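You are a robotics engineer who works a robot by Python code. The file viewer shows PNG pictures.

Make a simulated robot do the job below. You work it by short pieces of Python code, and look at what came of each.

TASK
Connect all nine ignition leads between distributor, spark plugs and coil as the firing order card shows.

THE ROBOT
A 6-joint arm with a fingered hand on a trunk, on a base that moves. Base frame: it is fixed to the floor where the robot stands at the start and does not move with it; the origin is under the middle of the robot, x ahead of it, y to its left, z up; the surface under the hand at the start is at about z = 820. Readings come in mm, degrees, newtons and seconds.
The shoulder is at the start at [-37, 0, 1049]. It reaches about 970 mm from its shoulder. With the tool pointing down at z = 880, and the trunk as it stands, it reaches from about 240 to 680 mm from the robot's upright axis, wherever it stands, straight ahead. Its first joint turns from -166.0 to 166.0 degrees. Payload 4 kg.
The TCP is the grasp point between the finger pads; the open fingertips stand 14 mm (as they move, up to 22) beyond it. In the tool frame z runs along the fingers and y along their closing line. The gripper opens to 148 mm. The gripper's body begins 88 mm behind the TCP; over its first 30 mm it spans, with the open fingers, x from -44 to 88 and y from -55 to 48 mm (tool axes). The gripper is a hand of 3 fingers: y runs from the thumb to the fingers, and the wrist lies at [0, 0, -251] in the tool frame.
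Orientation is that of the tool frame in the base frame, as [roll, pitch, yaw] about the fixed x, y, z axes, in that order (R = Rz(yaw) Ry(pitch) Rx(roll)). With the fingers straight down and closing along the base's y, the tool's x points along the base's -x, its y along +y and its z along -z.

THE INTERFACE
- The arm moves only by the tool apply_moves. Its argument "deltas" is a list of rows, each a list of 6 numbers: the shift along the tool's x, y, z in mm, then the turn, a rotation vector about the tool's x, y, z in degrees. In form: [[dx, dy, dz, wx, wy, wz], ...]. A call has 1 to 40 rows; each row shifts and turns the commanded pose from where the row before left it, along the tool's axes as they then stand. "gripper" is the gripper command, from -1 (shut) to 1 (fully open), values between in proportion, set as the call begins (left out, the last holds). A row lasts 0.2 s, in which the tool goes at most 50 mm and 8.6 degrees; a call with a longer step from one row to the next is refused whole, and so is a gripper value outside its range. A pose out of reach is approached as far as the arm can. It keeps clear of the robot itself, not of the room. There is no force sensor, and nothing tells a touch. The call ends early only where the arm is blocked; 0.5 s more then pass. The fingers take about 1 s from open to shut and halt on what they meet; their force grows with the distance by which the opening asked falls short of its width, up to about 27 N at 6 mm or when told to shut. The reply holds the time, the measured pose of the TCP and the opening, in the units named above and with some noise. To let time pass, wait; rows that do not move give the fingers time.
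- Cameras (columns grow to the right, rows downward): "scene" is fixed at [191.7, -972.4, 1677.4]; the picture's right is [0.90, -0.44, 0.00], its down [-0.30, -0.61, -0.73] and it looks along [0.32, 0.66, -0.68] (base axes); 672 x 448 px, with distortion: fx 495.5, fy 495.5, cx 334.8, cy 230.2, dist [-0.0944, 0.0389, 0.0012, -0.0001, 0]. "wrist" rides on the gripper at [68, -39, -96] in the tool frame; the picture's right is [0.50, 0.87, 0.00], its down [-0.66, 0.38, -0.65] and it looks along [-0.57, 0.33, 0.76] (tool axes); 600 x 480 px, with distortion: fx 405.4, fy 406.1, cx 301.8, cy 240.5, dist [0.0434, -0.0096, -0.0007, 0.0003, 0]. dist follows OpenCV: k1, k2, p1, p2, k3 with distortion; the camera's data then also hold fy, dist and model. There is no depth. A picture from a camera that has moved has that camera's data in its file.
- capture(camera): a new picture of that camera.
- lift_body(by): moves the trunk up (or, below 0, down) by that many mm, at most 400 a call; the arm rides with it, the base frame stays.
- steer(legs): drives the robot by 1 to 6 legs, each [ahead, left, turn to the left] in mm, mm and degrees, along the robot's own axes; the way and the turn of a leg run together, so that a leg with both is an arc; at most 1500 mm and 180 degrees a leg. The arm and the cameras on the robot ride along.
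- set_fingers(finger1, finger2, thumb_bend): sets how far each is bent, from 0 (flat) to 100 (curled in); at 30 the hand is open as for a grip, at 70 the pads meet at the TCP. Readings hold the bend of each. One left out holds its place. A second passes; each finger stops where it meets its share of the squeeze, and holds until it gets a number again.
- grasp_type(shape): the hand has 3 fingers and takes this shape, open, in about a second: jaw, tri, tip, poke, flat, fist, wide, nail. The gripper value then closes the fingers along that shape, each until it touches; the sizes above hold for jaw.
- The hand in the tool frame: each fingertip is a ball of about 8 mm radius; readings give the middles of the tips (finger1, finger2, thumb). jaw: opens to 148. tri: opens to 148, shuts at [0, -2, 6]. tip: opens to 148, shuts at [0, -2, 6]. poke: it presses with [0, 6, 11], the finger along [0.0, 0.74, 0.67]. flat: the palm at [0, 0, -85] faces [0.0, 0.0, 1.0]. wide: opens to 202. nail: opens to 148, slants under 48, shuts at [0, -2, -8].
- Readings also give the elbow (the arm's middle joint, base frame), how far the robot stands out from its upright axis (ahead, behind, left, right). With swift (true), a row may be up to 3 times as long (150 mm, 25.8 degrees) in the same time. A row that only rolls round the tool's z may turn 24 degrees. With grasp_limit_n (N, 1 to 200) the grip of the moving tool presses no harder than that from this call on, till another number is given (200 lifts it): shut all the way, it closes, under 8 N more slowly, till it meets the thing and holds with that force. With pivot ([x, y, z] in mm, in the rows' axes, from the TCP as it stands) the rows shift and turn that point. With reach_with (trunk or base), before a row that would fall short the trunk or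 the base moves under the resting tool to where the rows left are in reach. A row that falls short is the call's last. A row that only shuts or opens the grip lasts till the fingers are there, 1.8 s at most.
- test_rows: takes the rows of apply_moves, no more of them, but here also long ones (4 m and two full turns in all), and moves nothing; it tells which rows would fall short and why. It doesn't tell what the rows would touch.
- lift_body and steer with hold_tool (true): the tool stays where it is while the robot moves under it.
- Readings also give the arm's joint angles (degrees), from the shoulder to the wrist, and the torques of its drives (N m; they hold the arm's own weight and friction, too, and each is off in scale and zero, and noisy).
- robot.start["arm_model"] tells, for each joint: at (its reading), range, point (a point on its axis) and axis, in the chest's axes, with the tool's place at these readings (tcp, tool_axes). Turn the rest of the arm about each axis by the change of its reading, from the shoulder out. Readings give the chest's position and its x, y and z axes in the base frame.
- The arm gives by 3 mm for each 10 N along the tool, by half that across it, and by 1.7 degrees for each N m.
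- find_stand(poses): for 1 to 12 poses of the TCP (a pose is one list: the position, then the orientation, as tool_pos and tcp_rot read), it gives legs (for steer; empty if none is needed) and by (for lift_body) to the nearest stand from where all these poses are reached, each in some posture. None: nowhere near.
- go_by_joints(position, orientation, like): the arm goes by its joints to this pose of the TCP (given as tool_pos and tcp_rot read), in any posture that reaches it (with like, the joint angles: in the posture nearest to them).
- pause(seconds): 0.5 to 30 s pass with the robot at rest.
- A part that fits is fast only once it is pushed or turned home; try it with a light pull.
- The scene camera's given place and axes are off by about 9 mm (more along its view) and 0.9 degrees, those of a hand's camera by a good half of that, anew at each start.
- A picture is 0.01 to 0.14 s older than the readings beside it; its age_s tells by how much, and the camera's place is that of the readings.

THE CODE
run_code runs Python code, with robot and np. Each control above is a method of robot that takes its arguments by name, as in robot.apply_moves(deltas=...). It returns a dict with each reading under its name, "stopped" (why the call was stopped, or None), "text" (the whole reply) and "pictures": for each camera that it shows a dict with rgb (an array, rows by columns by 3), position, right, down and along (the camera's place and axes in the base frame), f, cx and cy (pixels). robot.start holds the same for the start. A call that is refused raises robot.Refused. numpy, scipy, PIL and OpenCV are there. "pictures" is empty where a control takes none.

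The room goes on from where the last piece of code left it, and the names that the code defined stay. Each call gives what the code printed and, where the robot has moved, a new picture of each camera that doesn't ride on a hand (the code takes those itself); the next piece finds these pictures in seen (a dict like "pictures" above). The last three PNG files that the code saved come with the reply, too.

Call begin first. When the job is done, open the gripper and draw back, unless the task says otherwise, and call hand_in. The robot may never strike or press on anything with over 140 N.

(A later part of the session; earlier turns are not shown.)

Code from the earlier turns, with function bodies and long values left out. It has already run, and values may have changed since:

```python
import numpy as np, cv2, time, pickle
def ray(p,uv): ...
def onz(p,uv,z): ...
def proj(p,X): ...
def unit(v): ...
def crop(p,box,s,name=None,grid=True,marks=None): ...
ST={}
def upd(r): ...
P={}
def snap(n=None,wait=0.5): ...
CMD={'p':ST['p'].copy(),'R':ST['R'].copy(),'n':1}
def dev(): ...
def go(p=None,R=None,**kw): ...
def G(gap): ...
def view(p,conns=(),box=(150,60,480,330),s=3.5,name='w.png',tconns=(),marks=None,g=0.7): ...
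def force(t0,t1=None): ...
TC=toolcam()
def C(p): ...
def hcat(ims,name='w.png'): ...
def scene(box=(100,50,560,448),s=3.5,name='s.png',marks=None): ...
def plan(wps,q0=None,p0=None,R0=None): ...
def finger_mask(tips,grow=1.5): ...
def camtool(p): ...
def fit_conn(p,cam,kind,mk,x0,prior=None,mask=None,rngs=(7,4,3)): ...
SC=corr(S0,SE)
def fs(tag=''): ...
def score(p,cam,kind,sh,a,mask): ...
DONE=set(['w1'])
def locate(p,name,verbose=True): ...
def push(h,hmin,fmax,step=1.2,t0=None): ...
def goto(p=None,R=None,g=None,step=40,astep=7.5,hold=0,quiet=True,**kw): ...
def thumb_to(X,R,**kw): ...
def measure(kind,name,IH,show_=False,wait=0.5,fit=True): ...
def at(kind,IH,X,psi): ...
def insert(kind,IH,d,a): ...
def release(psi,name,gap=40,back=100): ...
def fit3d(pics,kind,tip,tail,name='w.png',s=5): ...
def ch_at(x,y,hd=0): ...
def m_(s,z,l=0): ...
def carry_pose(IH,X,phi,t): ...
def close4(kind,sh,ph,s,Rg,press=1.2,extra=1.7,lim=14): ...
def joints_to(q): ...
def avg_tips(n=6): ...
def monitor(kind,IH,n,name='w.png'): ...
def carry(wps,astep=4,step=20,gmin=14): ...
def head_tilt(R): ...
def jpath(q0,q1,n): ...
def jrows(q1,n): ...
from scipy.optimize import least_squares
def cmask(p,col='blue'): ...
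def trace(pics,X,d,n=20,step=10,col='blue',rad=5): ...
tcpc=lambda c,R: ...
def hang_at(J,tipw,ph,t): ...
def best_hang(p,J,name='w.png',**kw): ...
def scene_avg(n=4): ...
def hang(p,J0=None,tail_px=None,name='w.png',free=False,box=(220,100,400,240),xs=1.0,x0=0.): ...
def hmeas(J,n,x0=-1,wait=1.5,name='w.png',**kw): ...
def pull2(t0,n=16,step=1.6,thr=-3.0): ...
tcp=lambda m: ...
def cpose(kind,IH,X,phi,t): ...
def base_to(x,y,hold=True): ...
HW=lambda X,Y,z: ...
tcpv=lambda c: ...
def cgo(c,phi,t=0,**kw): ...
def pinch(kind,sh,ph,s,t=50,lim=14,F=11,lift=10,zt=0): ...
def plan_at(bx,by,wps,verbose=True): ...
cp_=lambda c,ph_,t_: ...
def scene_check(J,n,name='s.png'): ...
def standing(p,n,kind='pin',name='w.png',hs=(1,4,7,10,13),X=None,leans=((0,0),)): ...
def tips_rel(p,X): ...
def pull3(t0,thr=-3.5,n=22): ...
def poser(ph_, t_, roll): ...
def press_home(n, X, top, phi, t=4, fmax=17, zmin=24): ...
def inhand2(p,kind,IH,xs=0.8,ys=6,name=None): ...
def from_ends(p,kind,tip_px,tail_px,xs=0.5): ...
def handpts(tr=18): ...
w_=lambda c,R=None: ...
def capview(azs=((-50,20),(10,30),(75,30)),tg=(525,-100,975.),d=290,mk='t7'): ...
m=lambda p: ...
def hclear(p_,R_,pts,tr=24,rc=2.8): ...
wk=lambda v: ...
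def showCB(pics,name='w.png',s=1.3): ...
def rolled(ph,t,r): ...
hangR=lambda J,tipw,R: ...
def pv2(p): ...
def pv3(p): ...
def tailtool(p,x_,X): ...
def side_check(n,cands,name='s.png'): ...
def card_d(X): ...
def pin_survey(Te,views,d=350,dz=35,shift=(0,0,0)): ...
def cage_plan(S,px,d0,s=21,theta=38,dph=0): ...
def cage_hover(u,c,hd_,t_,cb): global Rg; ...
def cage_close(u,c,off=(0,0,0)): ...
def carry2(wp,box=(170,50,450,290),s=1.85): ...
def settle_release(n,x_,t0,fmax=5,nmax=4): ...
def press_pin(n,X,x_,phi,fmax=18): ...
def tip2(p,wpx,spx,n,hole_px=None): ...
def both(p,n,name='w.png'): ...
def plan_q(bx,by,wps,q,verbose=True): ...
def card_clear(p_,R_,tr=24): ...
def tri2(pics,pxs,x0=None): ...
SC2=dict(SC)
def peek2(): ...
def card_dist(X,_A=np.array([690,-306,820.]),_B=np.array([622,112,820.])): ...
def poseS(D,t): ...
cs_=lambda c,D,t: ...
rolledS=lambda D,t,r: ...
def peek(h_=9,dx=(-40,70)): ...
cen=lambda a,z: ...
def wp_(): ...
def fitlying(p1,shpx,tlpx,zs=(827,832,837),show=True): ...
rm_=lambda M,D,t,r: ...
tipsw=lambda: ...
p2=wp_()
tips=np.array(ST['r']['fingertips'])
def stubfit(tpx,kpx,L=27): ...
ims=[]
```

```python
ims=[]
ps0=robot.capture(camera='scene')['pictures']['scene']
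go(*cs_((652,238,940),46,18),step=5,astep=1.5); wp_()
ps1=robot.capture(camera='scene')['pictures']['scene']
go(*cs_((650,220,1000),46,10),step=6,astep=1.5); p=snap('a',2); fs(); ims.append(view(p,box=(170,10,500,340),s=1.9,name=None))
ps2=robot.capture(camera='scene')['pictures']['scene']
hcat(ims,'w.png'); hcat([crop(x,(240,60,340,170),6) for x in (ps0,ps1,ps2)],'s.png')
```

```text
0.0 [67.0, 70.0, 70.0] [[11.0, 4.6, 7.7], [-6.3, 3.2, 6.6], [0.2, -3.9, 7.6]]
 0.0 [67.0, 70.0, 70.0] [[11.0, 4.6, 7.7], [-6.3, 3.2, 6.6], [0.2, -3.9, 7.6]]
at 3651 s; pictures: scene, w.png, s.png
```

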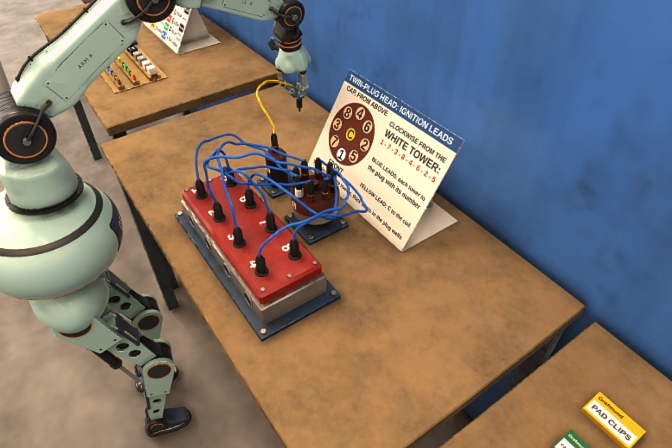

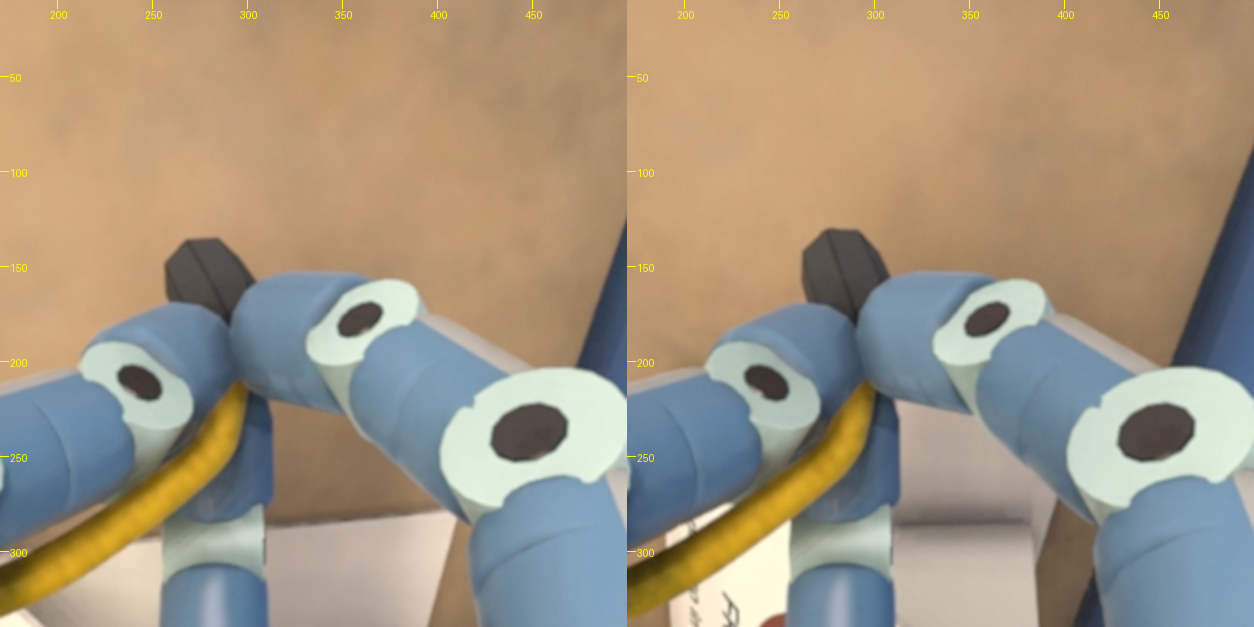

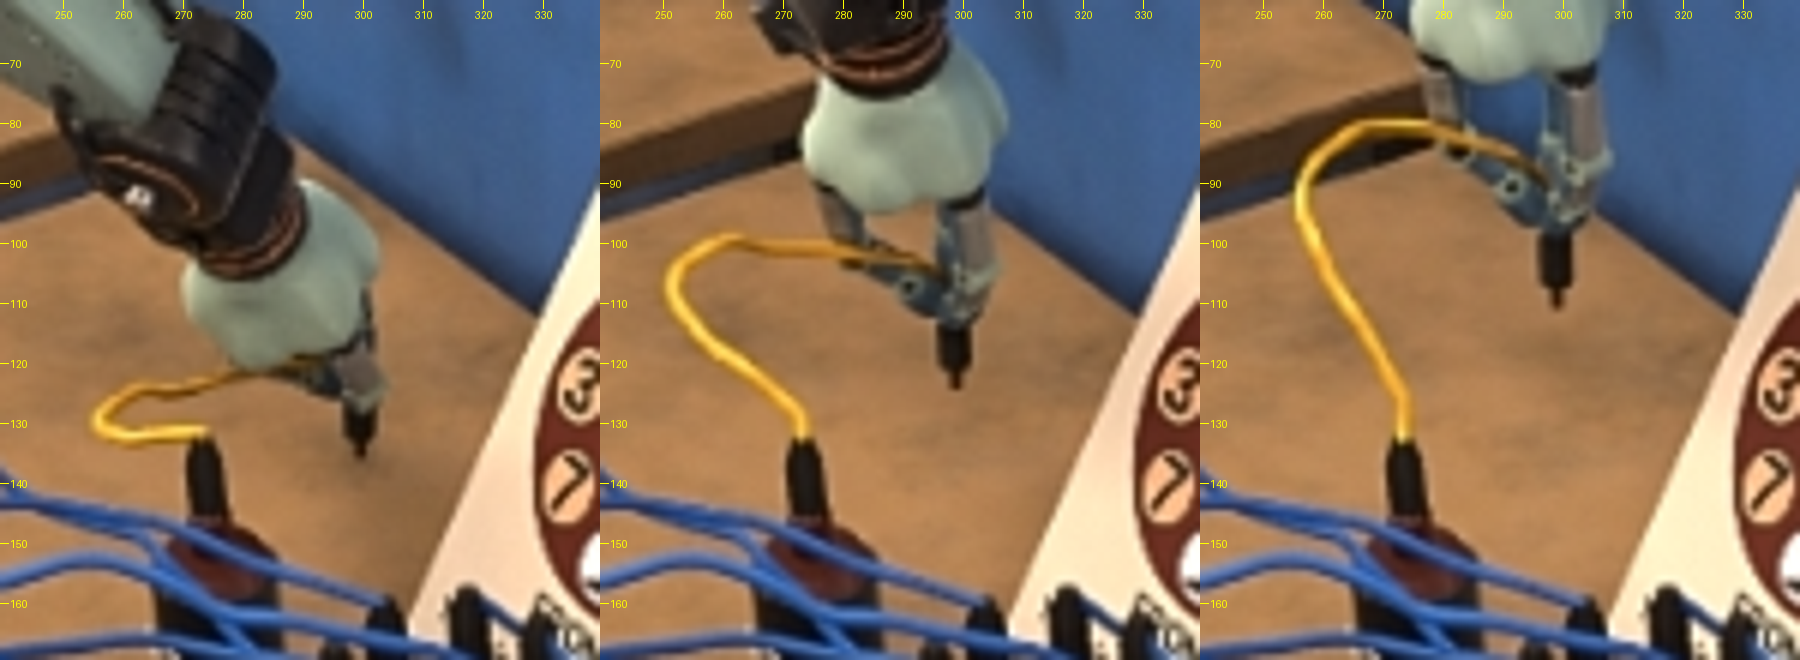

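```python
wp=[cs_((660,145,1085),24,10),cs_((645,35,1115),-15,10),cs_((605,-65,1115),-58,10),cs_((556,-118,1100),-92,10)]
print([round(card_clear(*w,12)) for w in wp])
ok,q=plan(wp); print(ok)
carry2(wp[:2],box=(200,20,400,240),s=3)
```

```text
[80, 118, 167, 194]
path: margin 50 jump 5 min|q5| 59 end [-5. 42.  0. 59.  3. 65. 40.]
path: margin 49 jump 5 min|q5| 64 end [ 2. 37.  0. 63. -2. 66. 74.]
path: margin 48 jump 5 min|q5| 65 end [  9.  35.   0.  67.  -7.  67. 111.]
path: margin 31 jump 5 min|q5| 67 end [ 14.  33.   0.  73.  -9.  68. 141.]
True
path: margin 50 jump 5 min|q5| 59 end [-5. 42.  0. 59.  3. 65. 40.]
path: margin 49 jump 5 min|q5| 64 end [ 2. 37.  0. 63. -2. 66. 74.]
at 3660 s; pictures: scene, s.png
```

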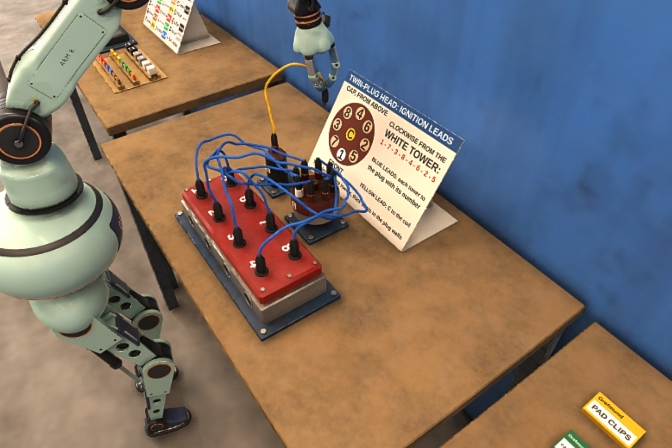

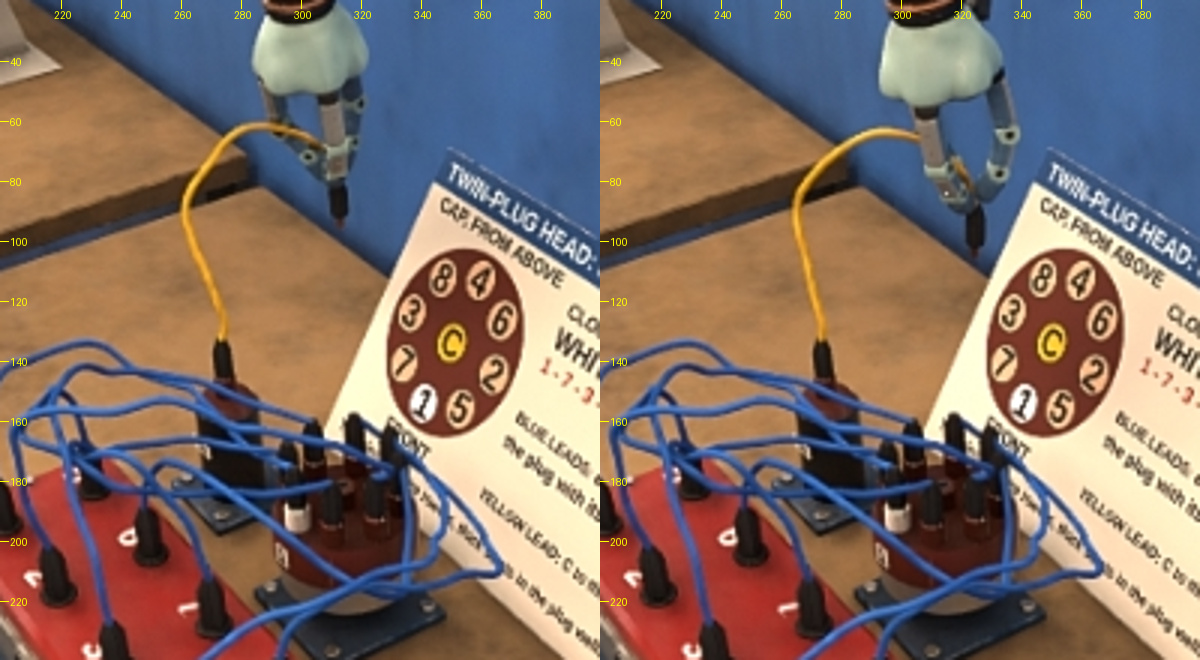

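```python
wp=[cs_((605,-65,1125),-58,10),cs_((556,-118,1125),-92,10)]
carry2(wp,box=(200,20,400,240),s=3)
p=snap('a',1.5); fs()
view(p,box=(100,10,500,400),s=2.4,name='w.png',marks=[tuple(proj(C(p),P['tC']))])
```

```text
path: margin 47 jump 5 min|q5| 66 end [  9.  35.   0.  66.  -7.  68. 111.]
path: margin 31 jump 5 min|q5| 69 end [ 14.  32.   0.  71.  -9.  71. 141.]
 0.0 [67.0, 70.0, 70.0] [[10.9, 4.7, 6.3], [-5.3, 3.1, 7.1], [0.0, -4.4, 6.6]]
at 3672 s; pictures: scene, s.png, w.png
```

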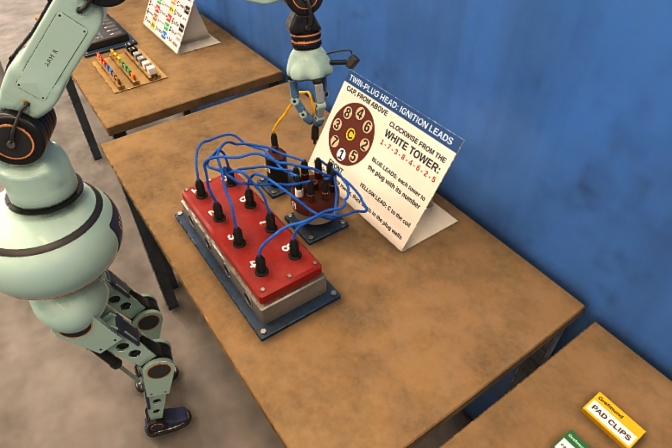

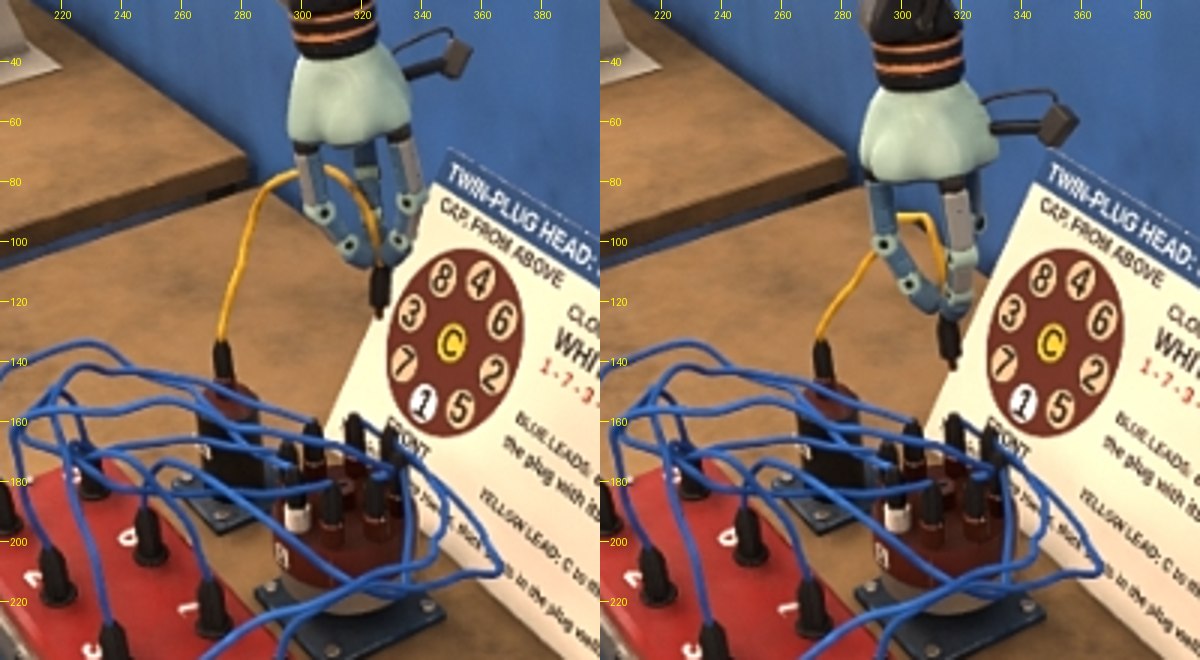

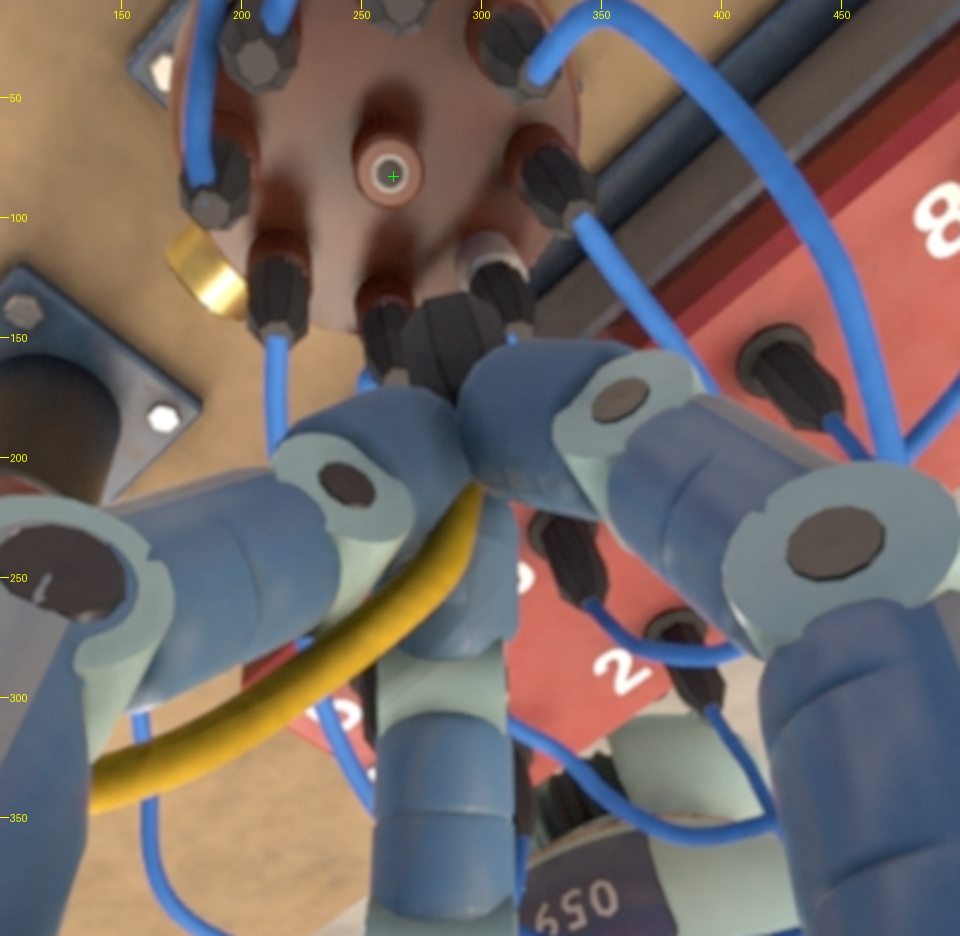

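```python
n='tC'; D=-92; J=np.array([2.,1,18]); R=rolledS(D,8,10)
X=locate(p,n); print(X)
wp=[hangR(J,P[n]+[0,0,60],R),hangR(J,P[n]+[0,0,22],R)]
print([round(card_clear(*w,12)) for w in wp]); ok,q=plan(wp)
go(*wp[0],step=6,astep=1.5); go(*wp[1],step=4); p=snap('hang',3); fs()
both(p,n); view(p,box=(170,10,420,290),s=3.3,name='s.png')
```

```text
rings [('tC', np.float64(4.33))] off [1.06 0.27 0.18] rms 0.18
[ 551.07 -119.38  957.31]
[176, 157]
path: margin 32 jump 5 min|q5| 76 end [ 14.  41.   0.  62.  -9.  80. 139.]
path: margin 32 jump 2 min|q5| 75 end [ 14.  43.   0.  65.  -9.  75. 140.]
 0.0 [67.0, 70.0, 70.0] [[10.9, 4.7, 6.3], [-5.3, 3.1, 7.1], [0.0, -4.4, 6.6]]
at 3682 s; pictures: scene, w.png, s.png
```

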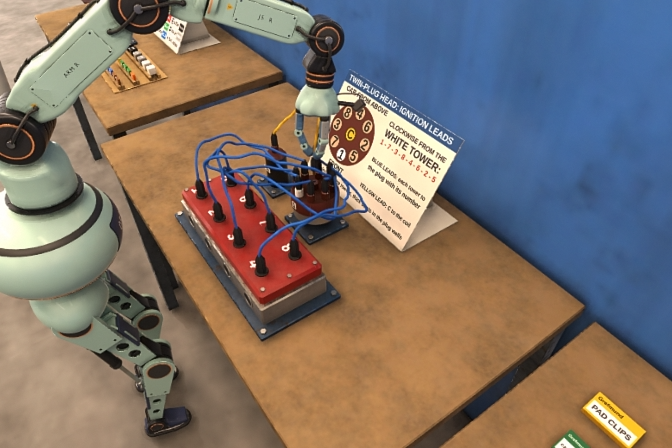

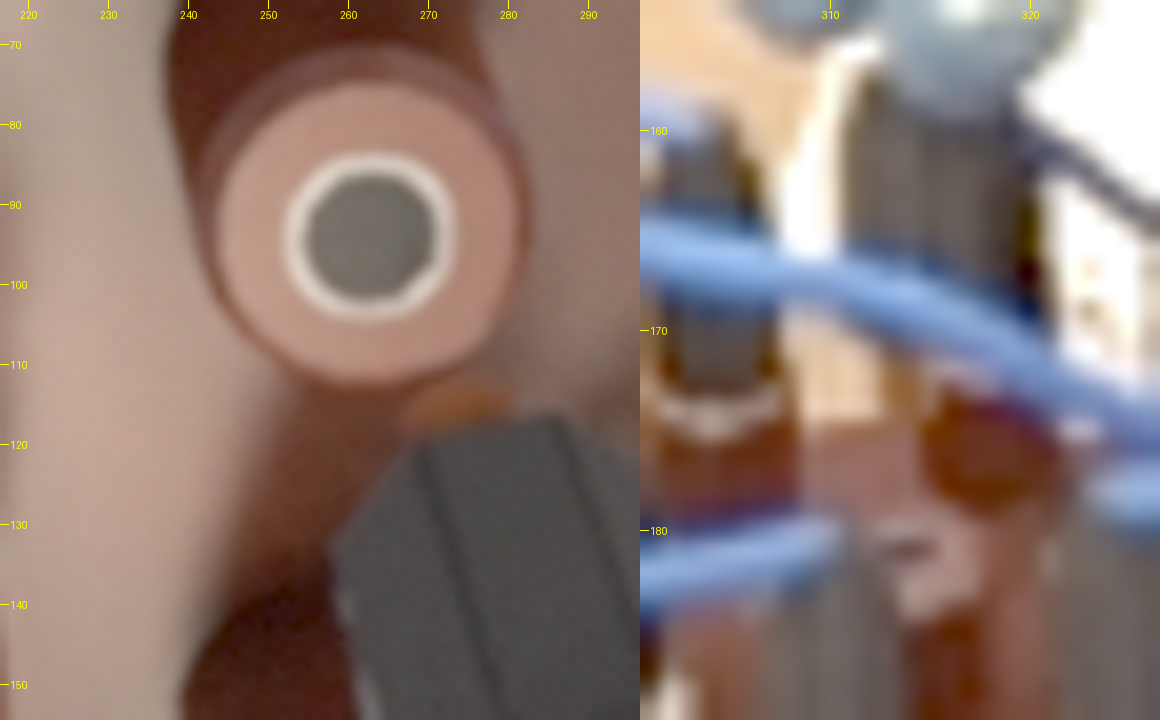

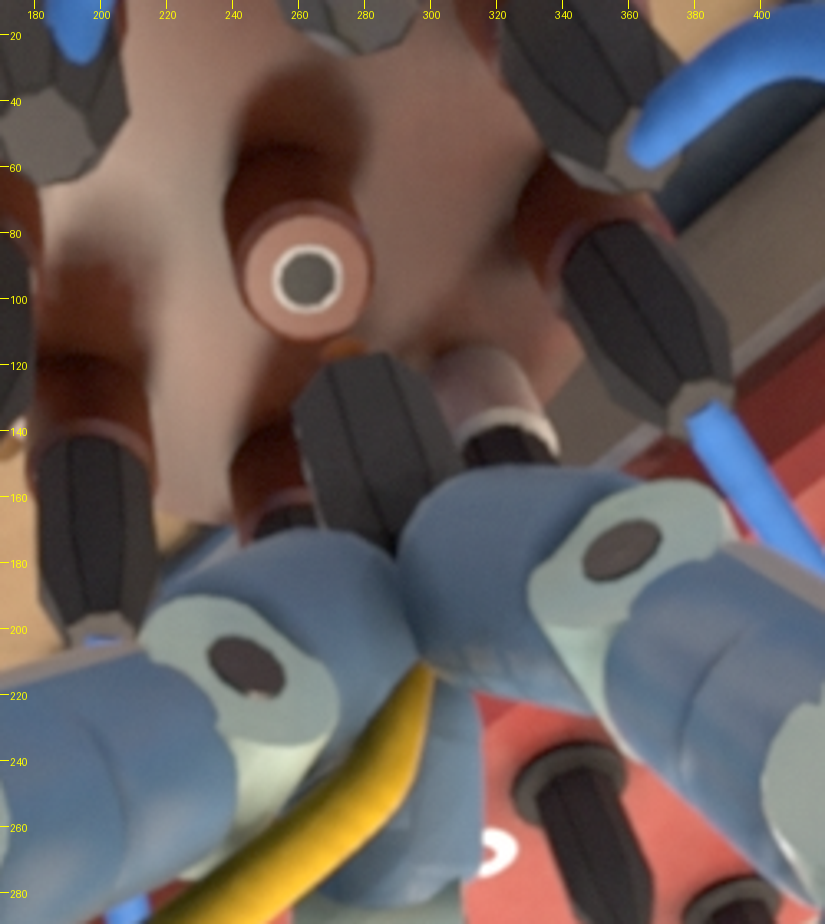

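```python
p22=p
go(*hangR(J,P[n]+[0,0,56],R),step=4); p=snap('hang',3)
ps=scene_avg()
c=proj(SC,P[n]+[0,0,75]); box=np.array([round(c[0])-13,round(c[1])-20,round(c[0])+13,round(c[1])+16]); I2=crop(ps['rgb'],box,20)
I1=view(p,box=(240,70,320,160),s=8,name=None,g=0.55); hcat([I1,I2],'w.png')
print(proj(SC2,P[n]),proj(SC2,P[n]+[0,0,56]))
```

```text
[314.38 181.03] [313.69 162.05]
at 3687 s; pictures: scene, w.png
```

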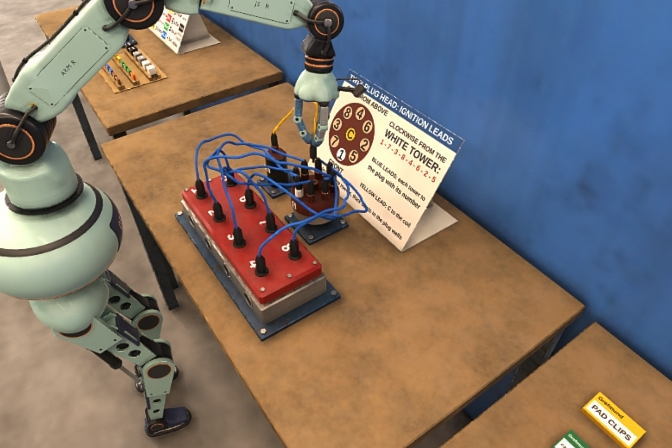

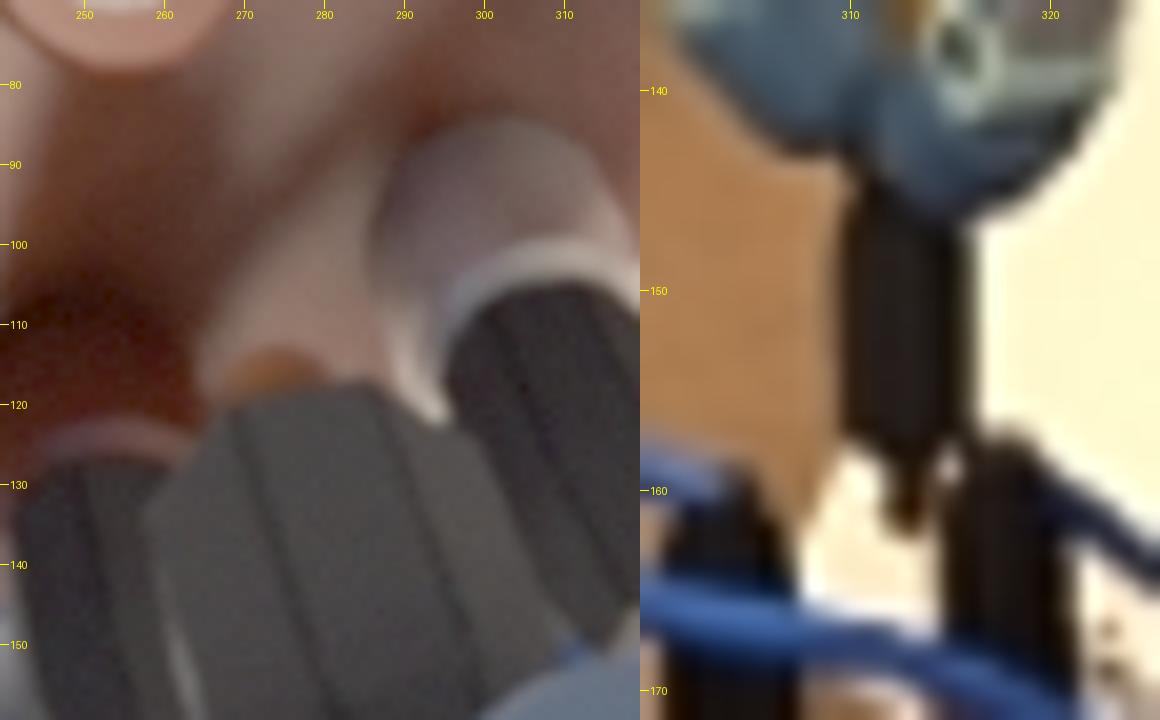

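```python
Jn,d=tip2(p,(274.3,118.7),(312.9,161.6),n,hole_px=(314.0,181.0))
cam=C(p); X=locate(p,n); tipw=X-d; mask=finger_mask(p['tips'])
def mkk(x):
    a=unit(np.array([-np.radians(x[3]),-np.radians(x[4]),-1.])); return tipw+x[:3]-a*13.3,a
for l in ((0,0),(6,0),(-6,0),(0,6),(0,-6)):
    x,E,r=fit_conn(p,cam,'pin',mkk,np.r_[0,0,0,l],lambda x:x/np.array([1,1,1.2,15,15]),mask,rngs=(6,3,2)); print(l,x.round(1),round(score(p,cam,'pin',*mkk(x),mask)))
view(p,[('pin',)+mkk(x)],box=(230,80,340,220),s=6,name='w.png',g=0.55)
cam_,t_,R_=camtool(p); sh,a=mkk(x); print('tail tool',R_.T@(sh-a*35.3-t_))
```

```text
tip-socket [-0.45 -0.4  57.08] res [-0.   0.4  0.7  0.5] J [ 2.58  3.77 14.77]
rings [('tC', np.float64(4.34))] off [0.01 0.12 0.4 ] rms 0.18
(0, 0) [ 0.1  0.1 -0.  -0.7  1. ] 54
(6, 0) [ 0.1  0.1 -0.  -0.7  0.9] 55
(-6, 0) [ 0.1  0.1 -0.  -0.6  0.9] 55
(0, 6) [ 0.   0.1  0.  -0.6  0.9] 54
(0, -6) [ 0.1  0.1 -0.  -1.3 -0.7] 50
tail tool [ 2.49  4.87 15.04]
at 3687 s; pictures: w.png
```

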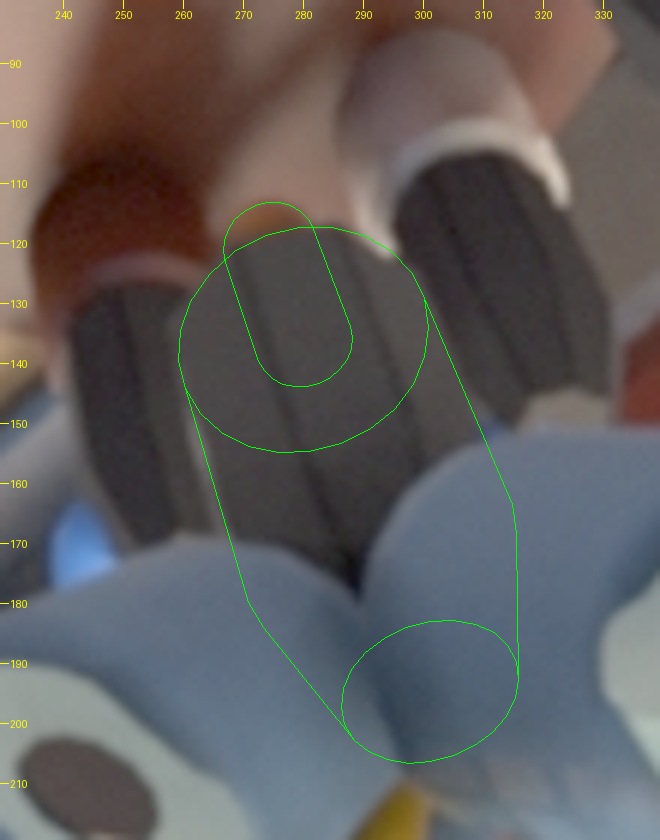

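```python
J=Jn.copy()
go(CMD['p']+d+[0,0,9],step=4); p=snap('hang',2.5)
cam=C(p); cam_,t_,R_=camtool(p); X=locate(p,n); 
if X is None: X=P[n].copy()
tipw=t_+R_@J-[0,0,48.6]; print('tip-socket',tipw-X)
c=proj(cam,X)
view(p,[('pin',X+[0,0,13.3+(tipw-X)[2]],np.array([0,0,-1.]))],box=(round(c[0])-45,round(c[1])-30,round(c[0])+55,round(c[1])+80),s=7,name='w.png',g=0.55)
```

```text
no rings
tip-socket [0.56 0.59 9.17]
at 3693 s; pictures: scene, w.png
```

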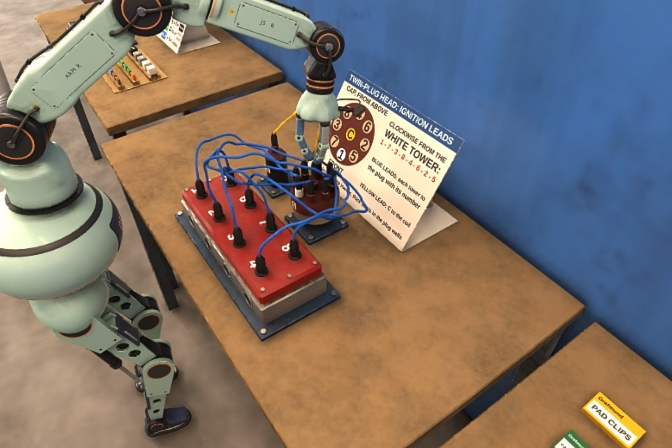

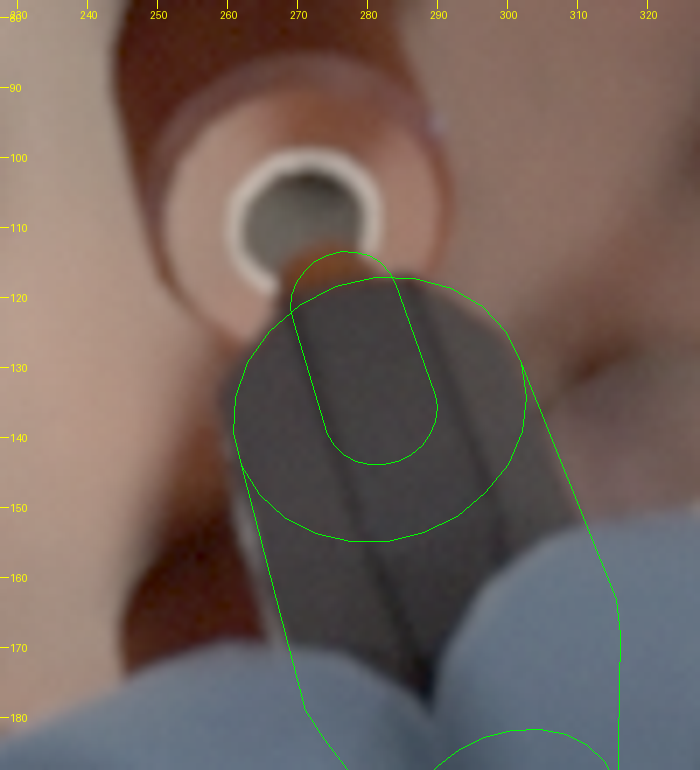

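```python
X=onz(cam,(270.7,109.3),P[n][2]); print(X-P[n])
goto(CMD['p']+[0,0,-5],step=2,hold=3)
h,t0=push(4,-8,4,step=1)
ims=[];ims2=[]; p=peek(8); fs(); hcat(ims+ims2,'s.png')
```

```text
[0.15 0.91 0.  ]
1.6:(-0,0,-0.1) 0.6:(-0,0,0.6) -0.4:(-0,-0,-0.3) -1.4:(0,0,0.5) -2.4:(0,0,1.4) -3.4:(0,0,2.3) -4.4:(0,0,3.5) -5.4:(0,0,3.0) -6.4:(-0,0,5.0)
[ 0.2 -0.1  4. ]
 0.0 [67.0, 70.0, 70.0] [[10.9, 4.7, 6.3], [-6.0, 4.0, 6.8], [0.0, -4.4, 6.6]]
at 3699 s; pictures: scene, s.png
```

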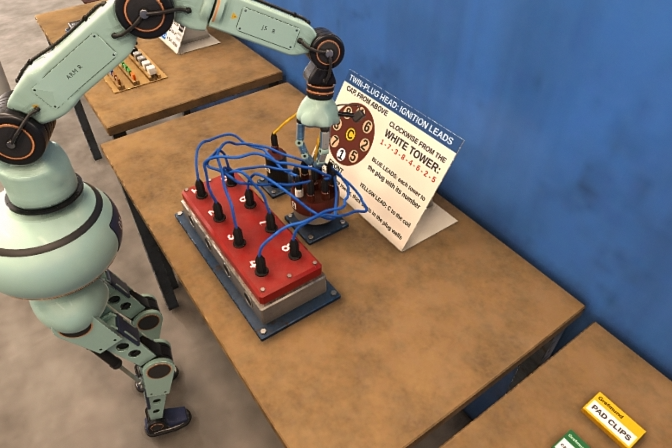

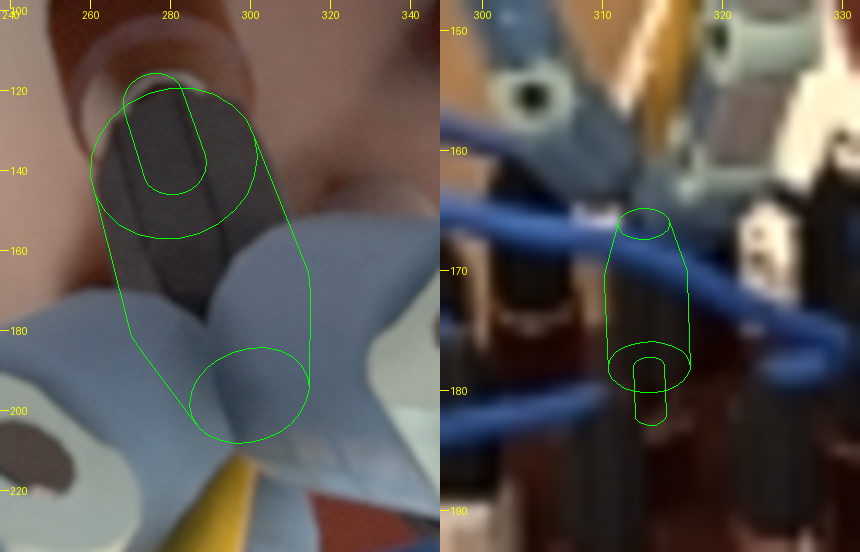

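```python
h,t0=push(h,-12.5,13,step=1,t0=t0)
ims=[];ims2=[]; p=peek(4); fs(); print(dev()); hcat(ims+ims2,'s.png')
```

```text
-7.4:(-0,0,4.1) -8.4:(-0,-0,2.7) -9.4:(0,0,3.5) -10.4:(-0,0,4.7) -11.4:(0,-0,4.5) -12.4:(0,-0,5.6) -13.4:(-0,0,6.5)
[0.  0.3 6.2]
 0.0 [67.0, 70.0, 70.0] [[10.9, 4.7, 6.3], [-6.0, 4.0, 6.8], [0.0, -4.4, 6.6]]
(array([2.37, 2.04, 1.88]), array([ 0.06, -0.26,  0.4 ]))
at 3703 s; pictures: scene, s.png
```

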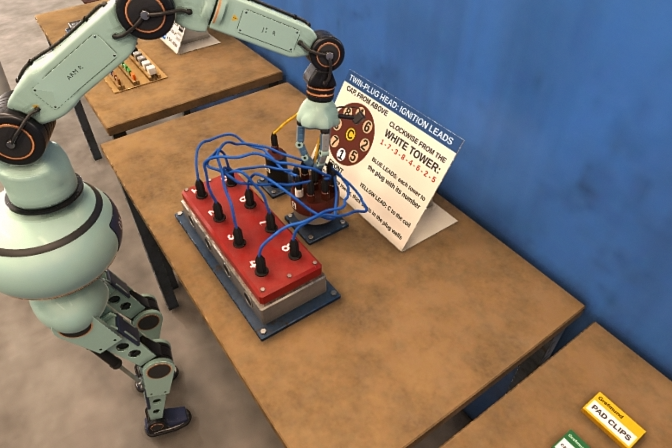

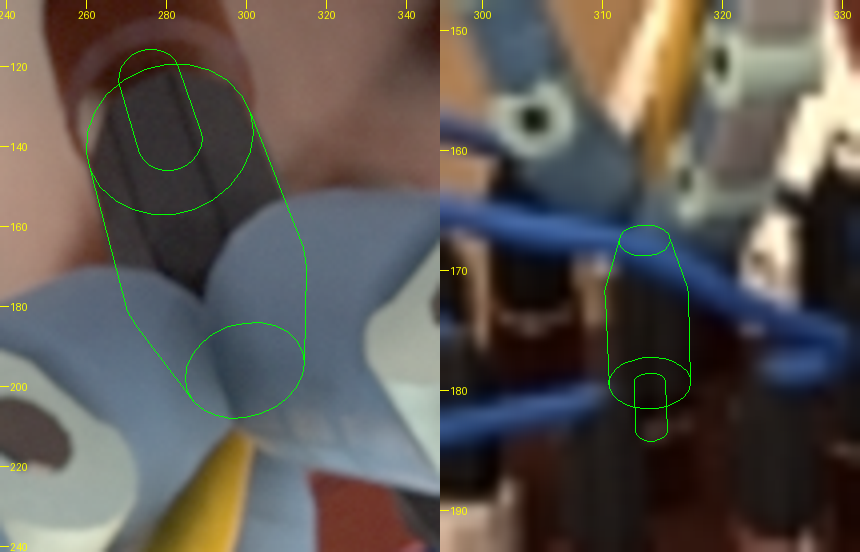

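```python
h,t0=push(h,-25,18,step=1,t0=t0)
ims=[];ims2=[]; p=peek(0.5); fs(); print(dev()); hcat(ims+ims2,'s.png')
```

```text
-14.4:(-0,-0,6.9) -15.4:(0,-0,8.3) -16.4:(-0,0,9.0) -17.4:(-0,-0,10.2) -18.4:(0,-0,11.5) -19.4:(0,0,12.1) -20.4:(1,1,10.9) -21.4:(-0,1,10.8) -22.4:(0,1,11.2) -23.4:(-0,2,14.1) -24.4:(0,2,15.5) -25.4:(1,1,18.0)
[ 0.8  1.5 16.8]
 0.0 [67.0, 69.0, 70.0] [[12.1, 5.1, 6.2], [-5.5, 5.1, 7.2], [-0.2, -5.0, 6.5]]
(array([2.67, 0.84, 5.28]), array([-0.  ,  0.06,  0.29]))
at 3709 s; pictures: scene, s.png
```

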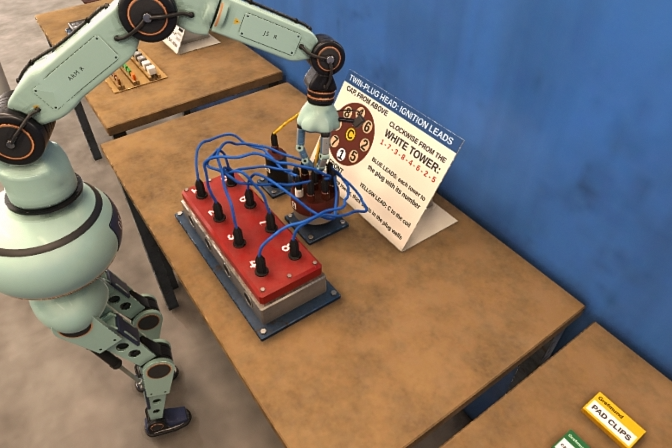

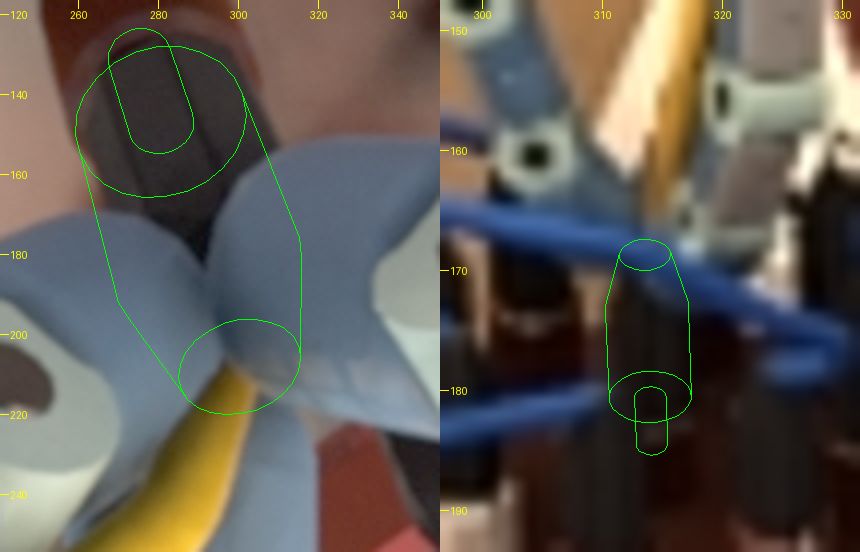

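```python
out=[]; z0=CMD['p'][2]
for i in range(12):
    goto(CMD['p']+[0,0,1.2]); F=force(t0); out.append('%.1f:%.1f'%(CMD['p'][2]-z0,F[2]))
    if F[2]<-4: break
print(' '.join(out))
ims=[];ims2=[]; p=peek(0.5); fs(); print(dev()); hcat(ims+ims2,'s.png')
```

```text
1.2:15.8 2.4:14.3 3.6:9.9 4.8:8.9 6.0:6.6 7.2:5.1 8.4:4.3 9.6:2.5 10.8:2.6 12.0:0.5 13.2:-0.4 14.4:-3.7
[-0.2  0.4 -3. ]
 0.0 [67.0, 69.0, 70.0] [[10.9, 3.9, 7.2], [-6.0, 3.7, 7.2], [-0.7, -3.1, 6.3]]
(array([ 1.67,  1.54, -2.82]), array([0.22, 0.06, 0.3 ]))
at 3716 s; pictures: scene, s.png
```

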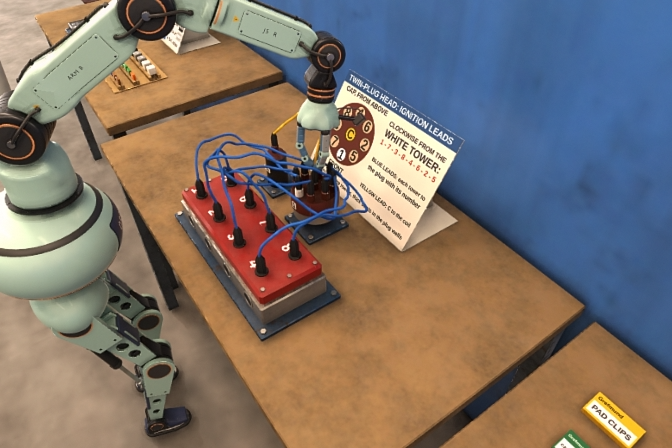

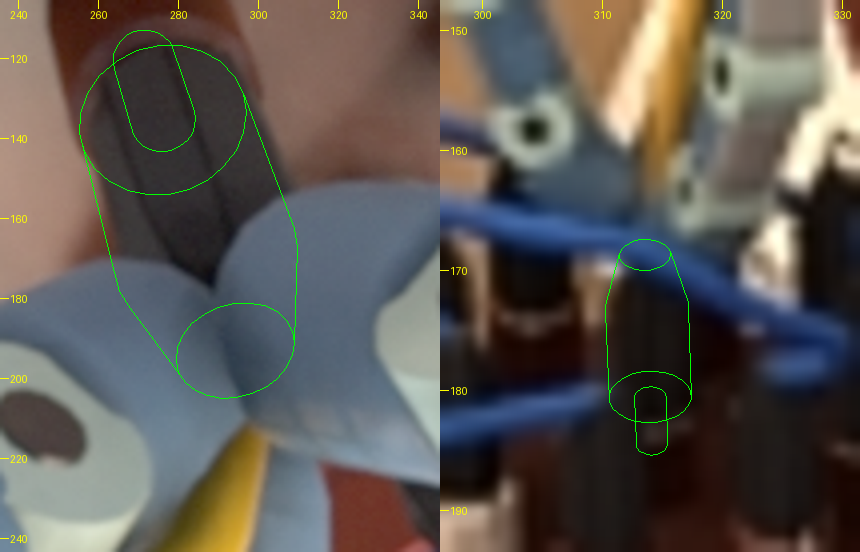

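```python
h,t0=push(h+14.4,-26,17,step=1.2,t0=t0)
goto(CMD['p']+[0,0,10.5],step=2); print(force(t0))
goto(g=G(24),hold=4,grasp_limit_n=200); fs()
goto(CMD['p']+[0,0,10],step=3); goto(CMD['p']+[0,0,14],step=4,g=G(34)); pC=snap('a',0.8)
DONE.add('tC')
x_,X=standing(pC,n,hs=(0,2,5,8))
scene((240,90,380,230),6,'s.png')
```

```text
-12.2:(-1,1,-2.2) -13.4:(-0,1,-0.2) -14.6:(0,1,2.9) -15.8:(0,1,3.9) -17.0:(0,1,4.5) -18.2:(1,1,5.7) -19.4:(0,1,7.6) -20.6:(1,2,9.3) -21.8:(1,1,11.2) -23.0:(1,2,13.0) -24.2:(-0,2,15.5) -25.4:(1,2,17.7)
[-0.12  1.1   2.54]
 24.3 [64.0, 64.0, 64.0] [[17.0, 10.1, 4.9], [-16.5, 9.8, 5.7], [-0.2, -19.8, 6.1]]
no rings
standing: shoulder 1.2 above, lean (x,y) 0.8 -0.0 deg score 73 | others [(73, 1.2, 1.0, 0.0), (72, 1.2, 0.0, 0.0), (72, 1.4, 0.0, 0.0)]
at 3727 s; pictures: scene, w.png, s.png
```

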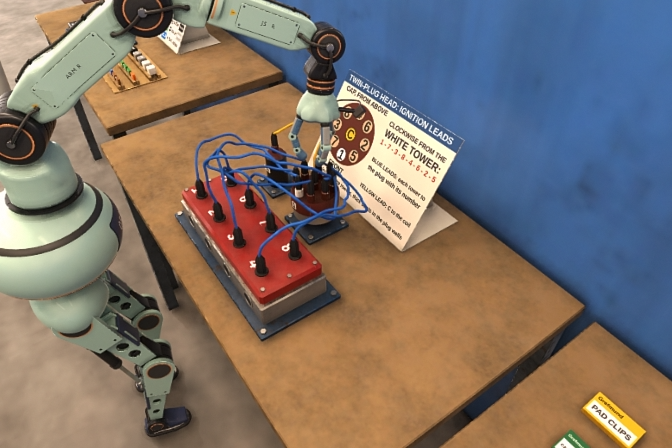

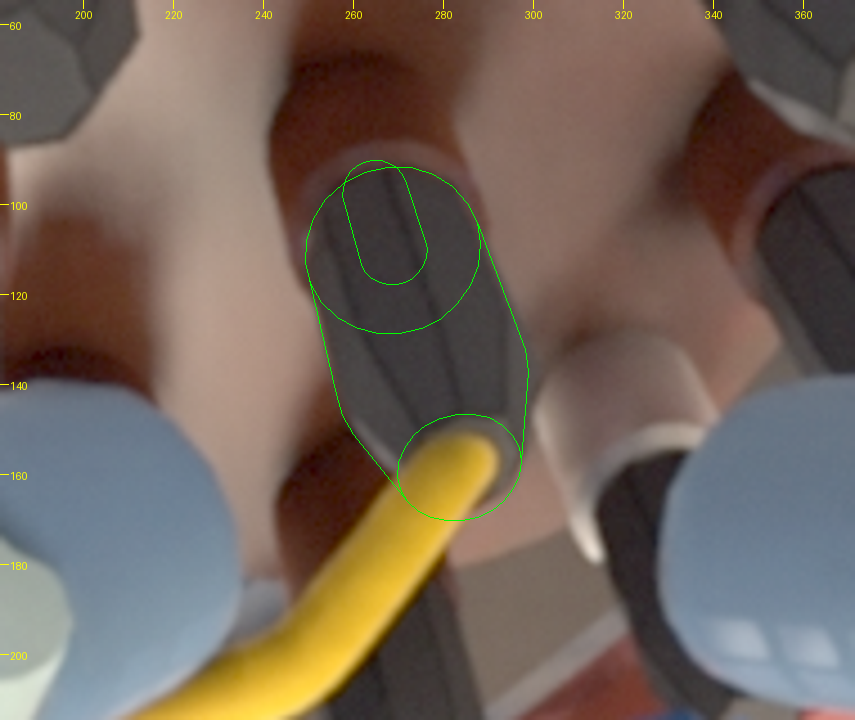

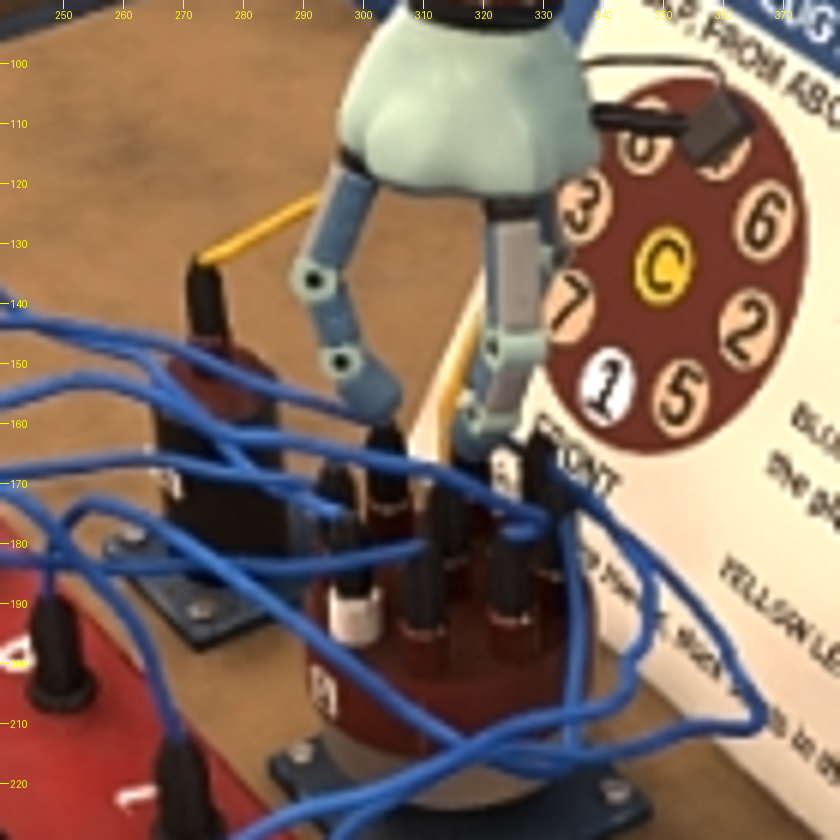

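```python
ims=[];S_=[]
for dz in (25,30,35):
    goto(CMD['p']+[0,0,dz],step=4); p=snap('a',0.5); ims.append(view(p,box=(50,0,550,480),s=1.2,name=None)); S_.append(crop(robot.capture(camera='scene')['pictures']['scene'],(240,60,390,230),4))
hcat(ims,'w.png'); hcat(S_,'s.png')
```

```text
at 3734 s; pictures: scene, w.png, s.png
```

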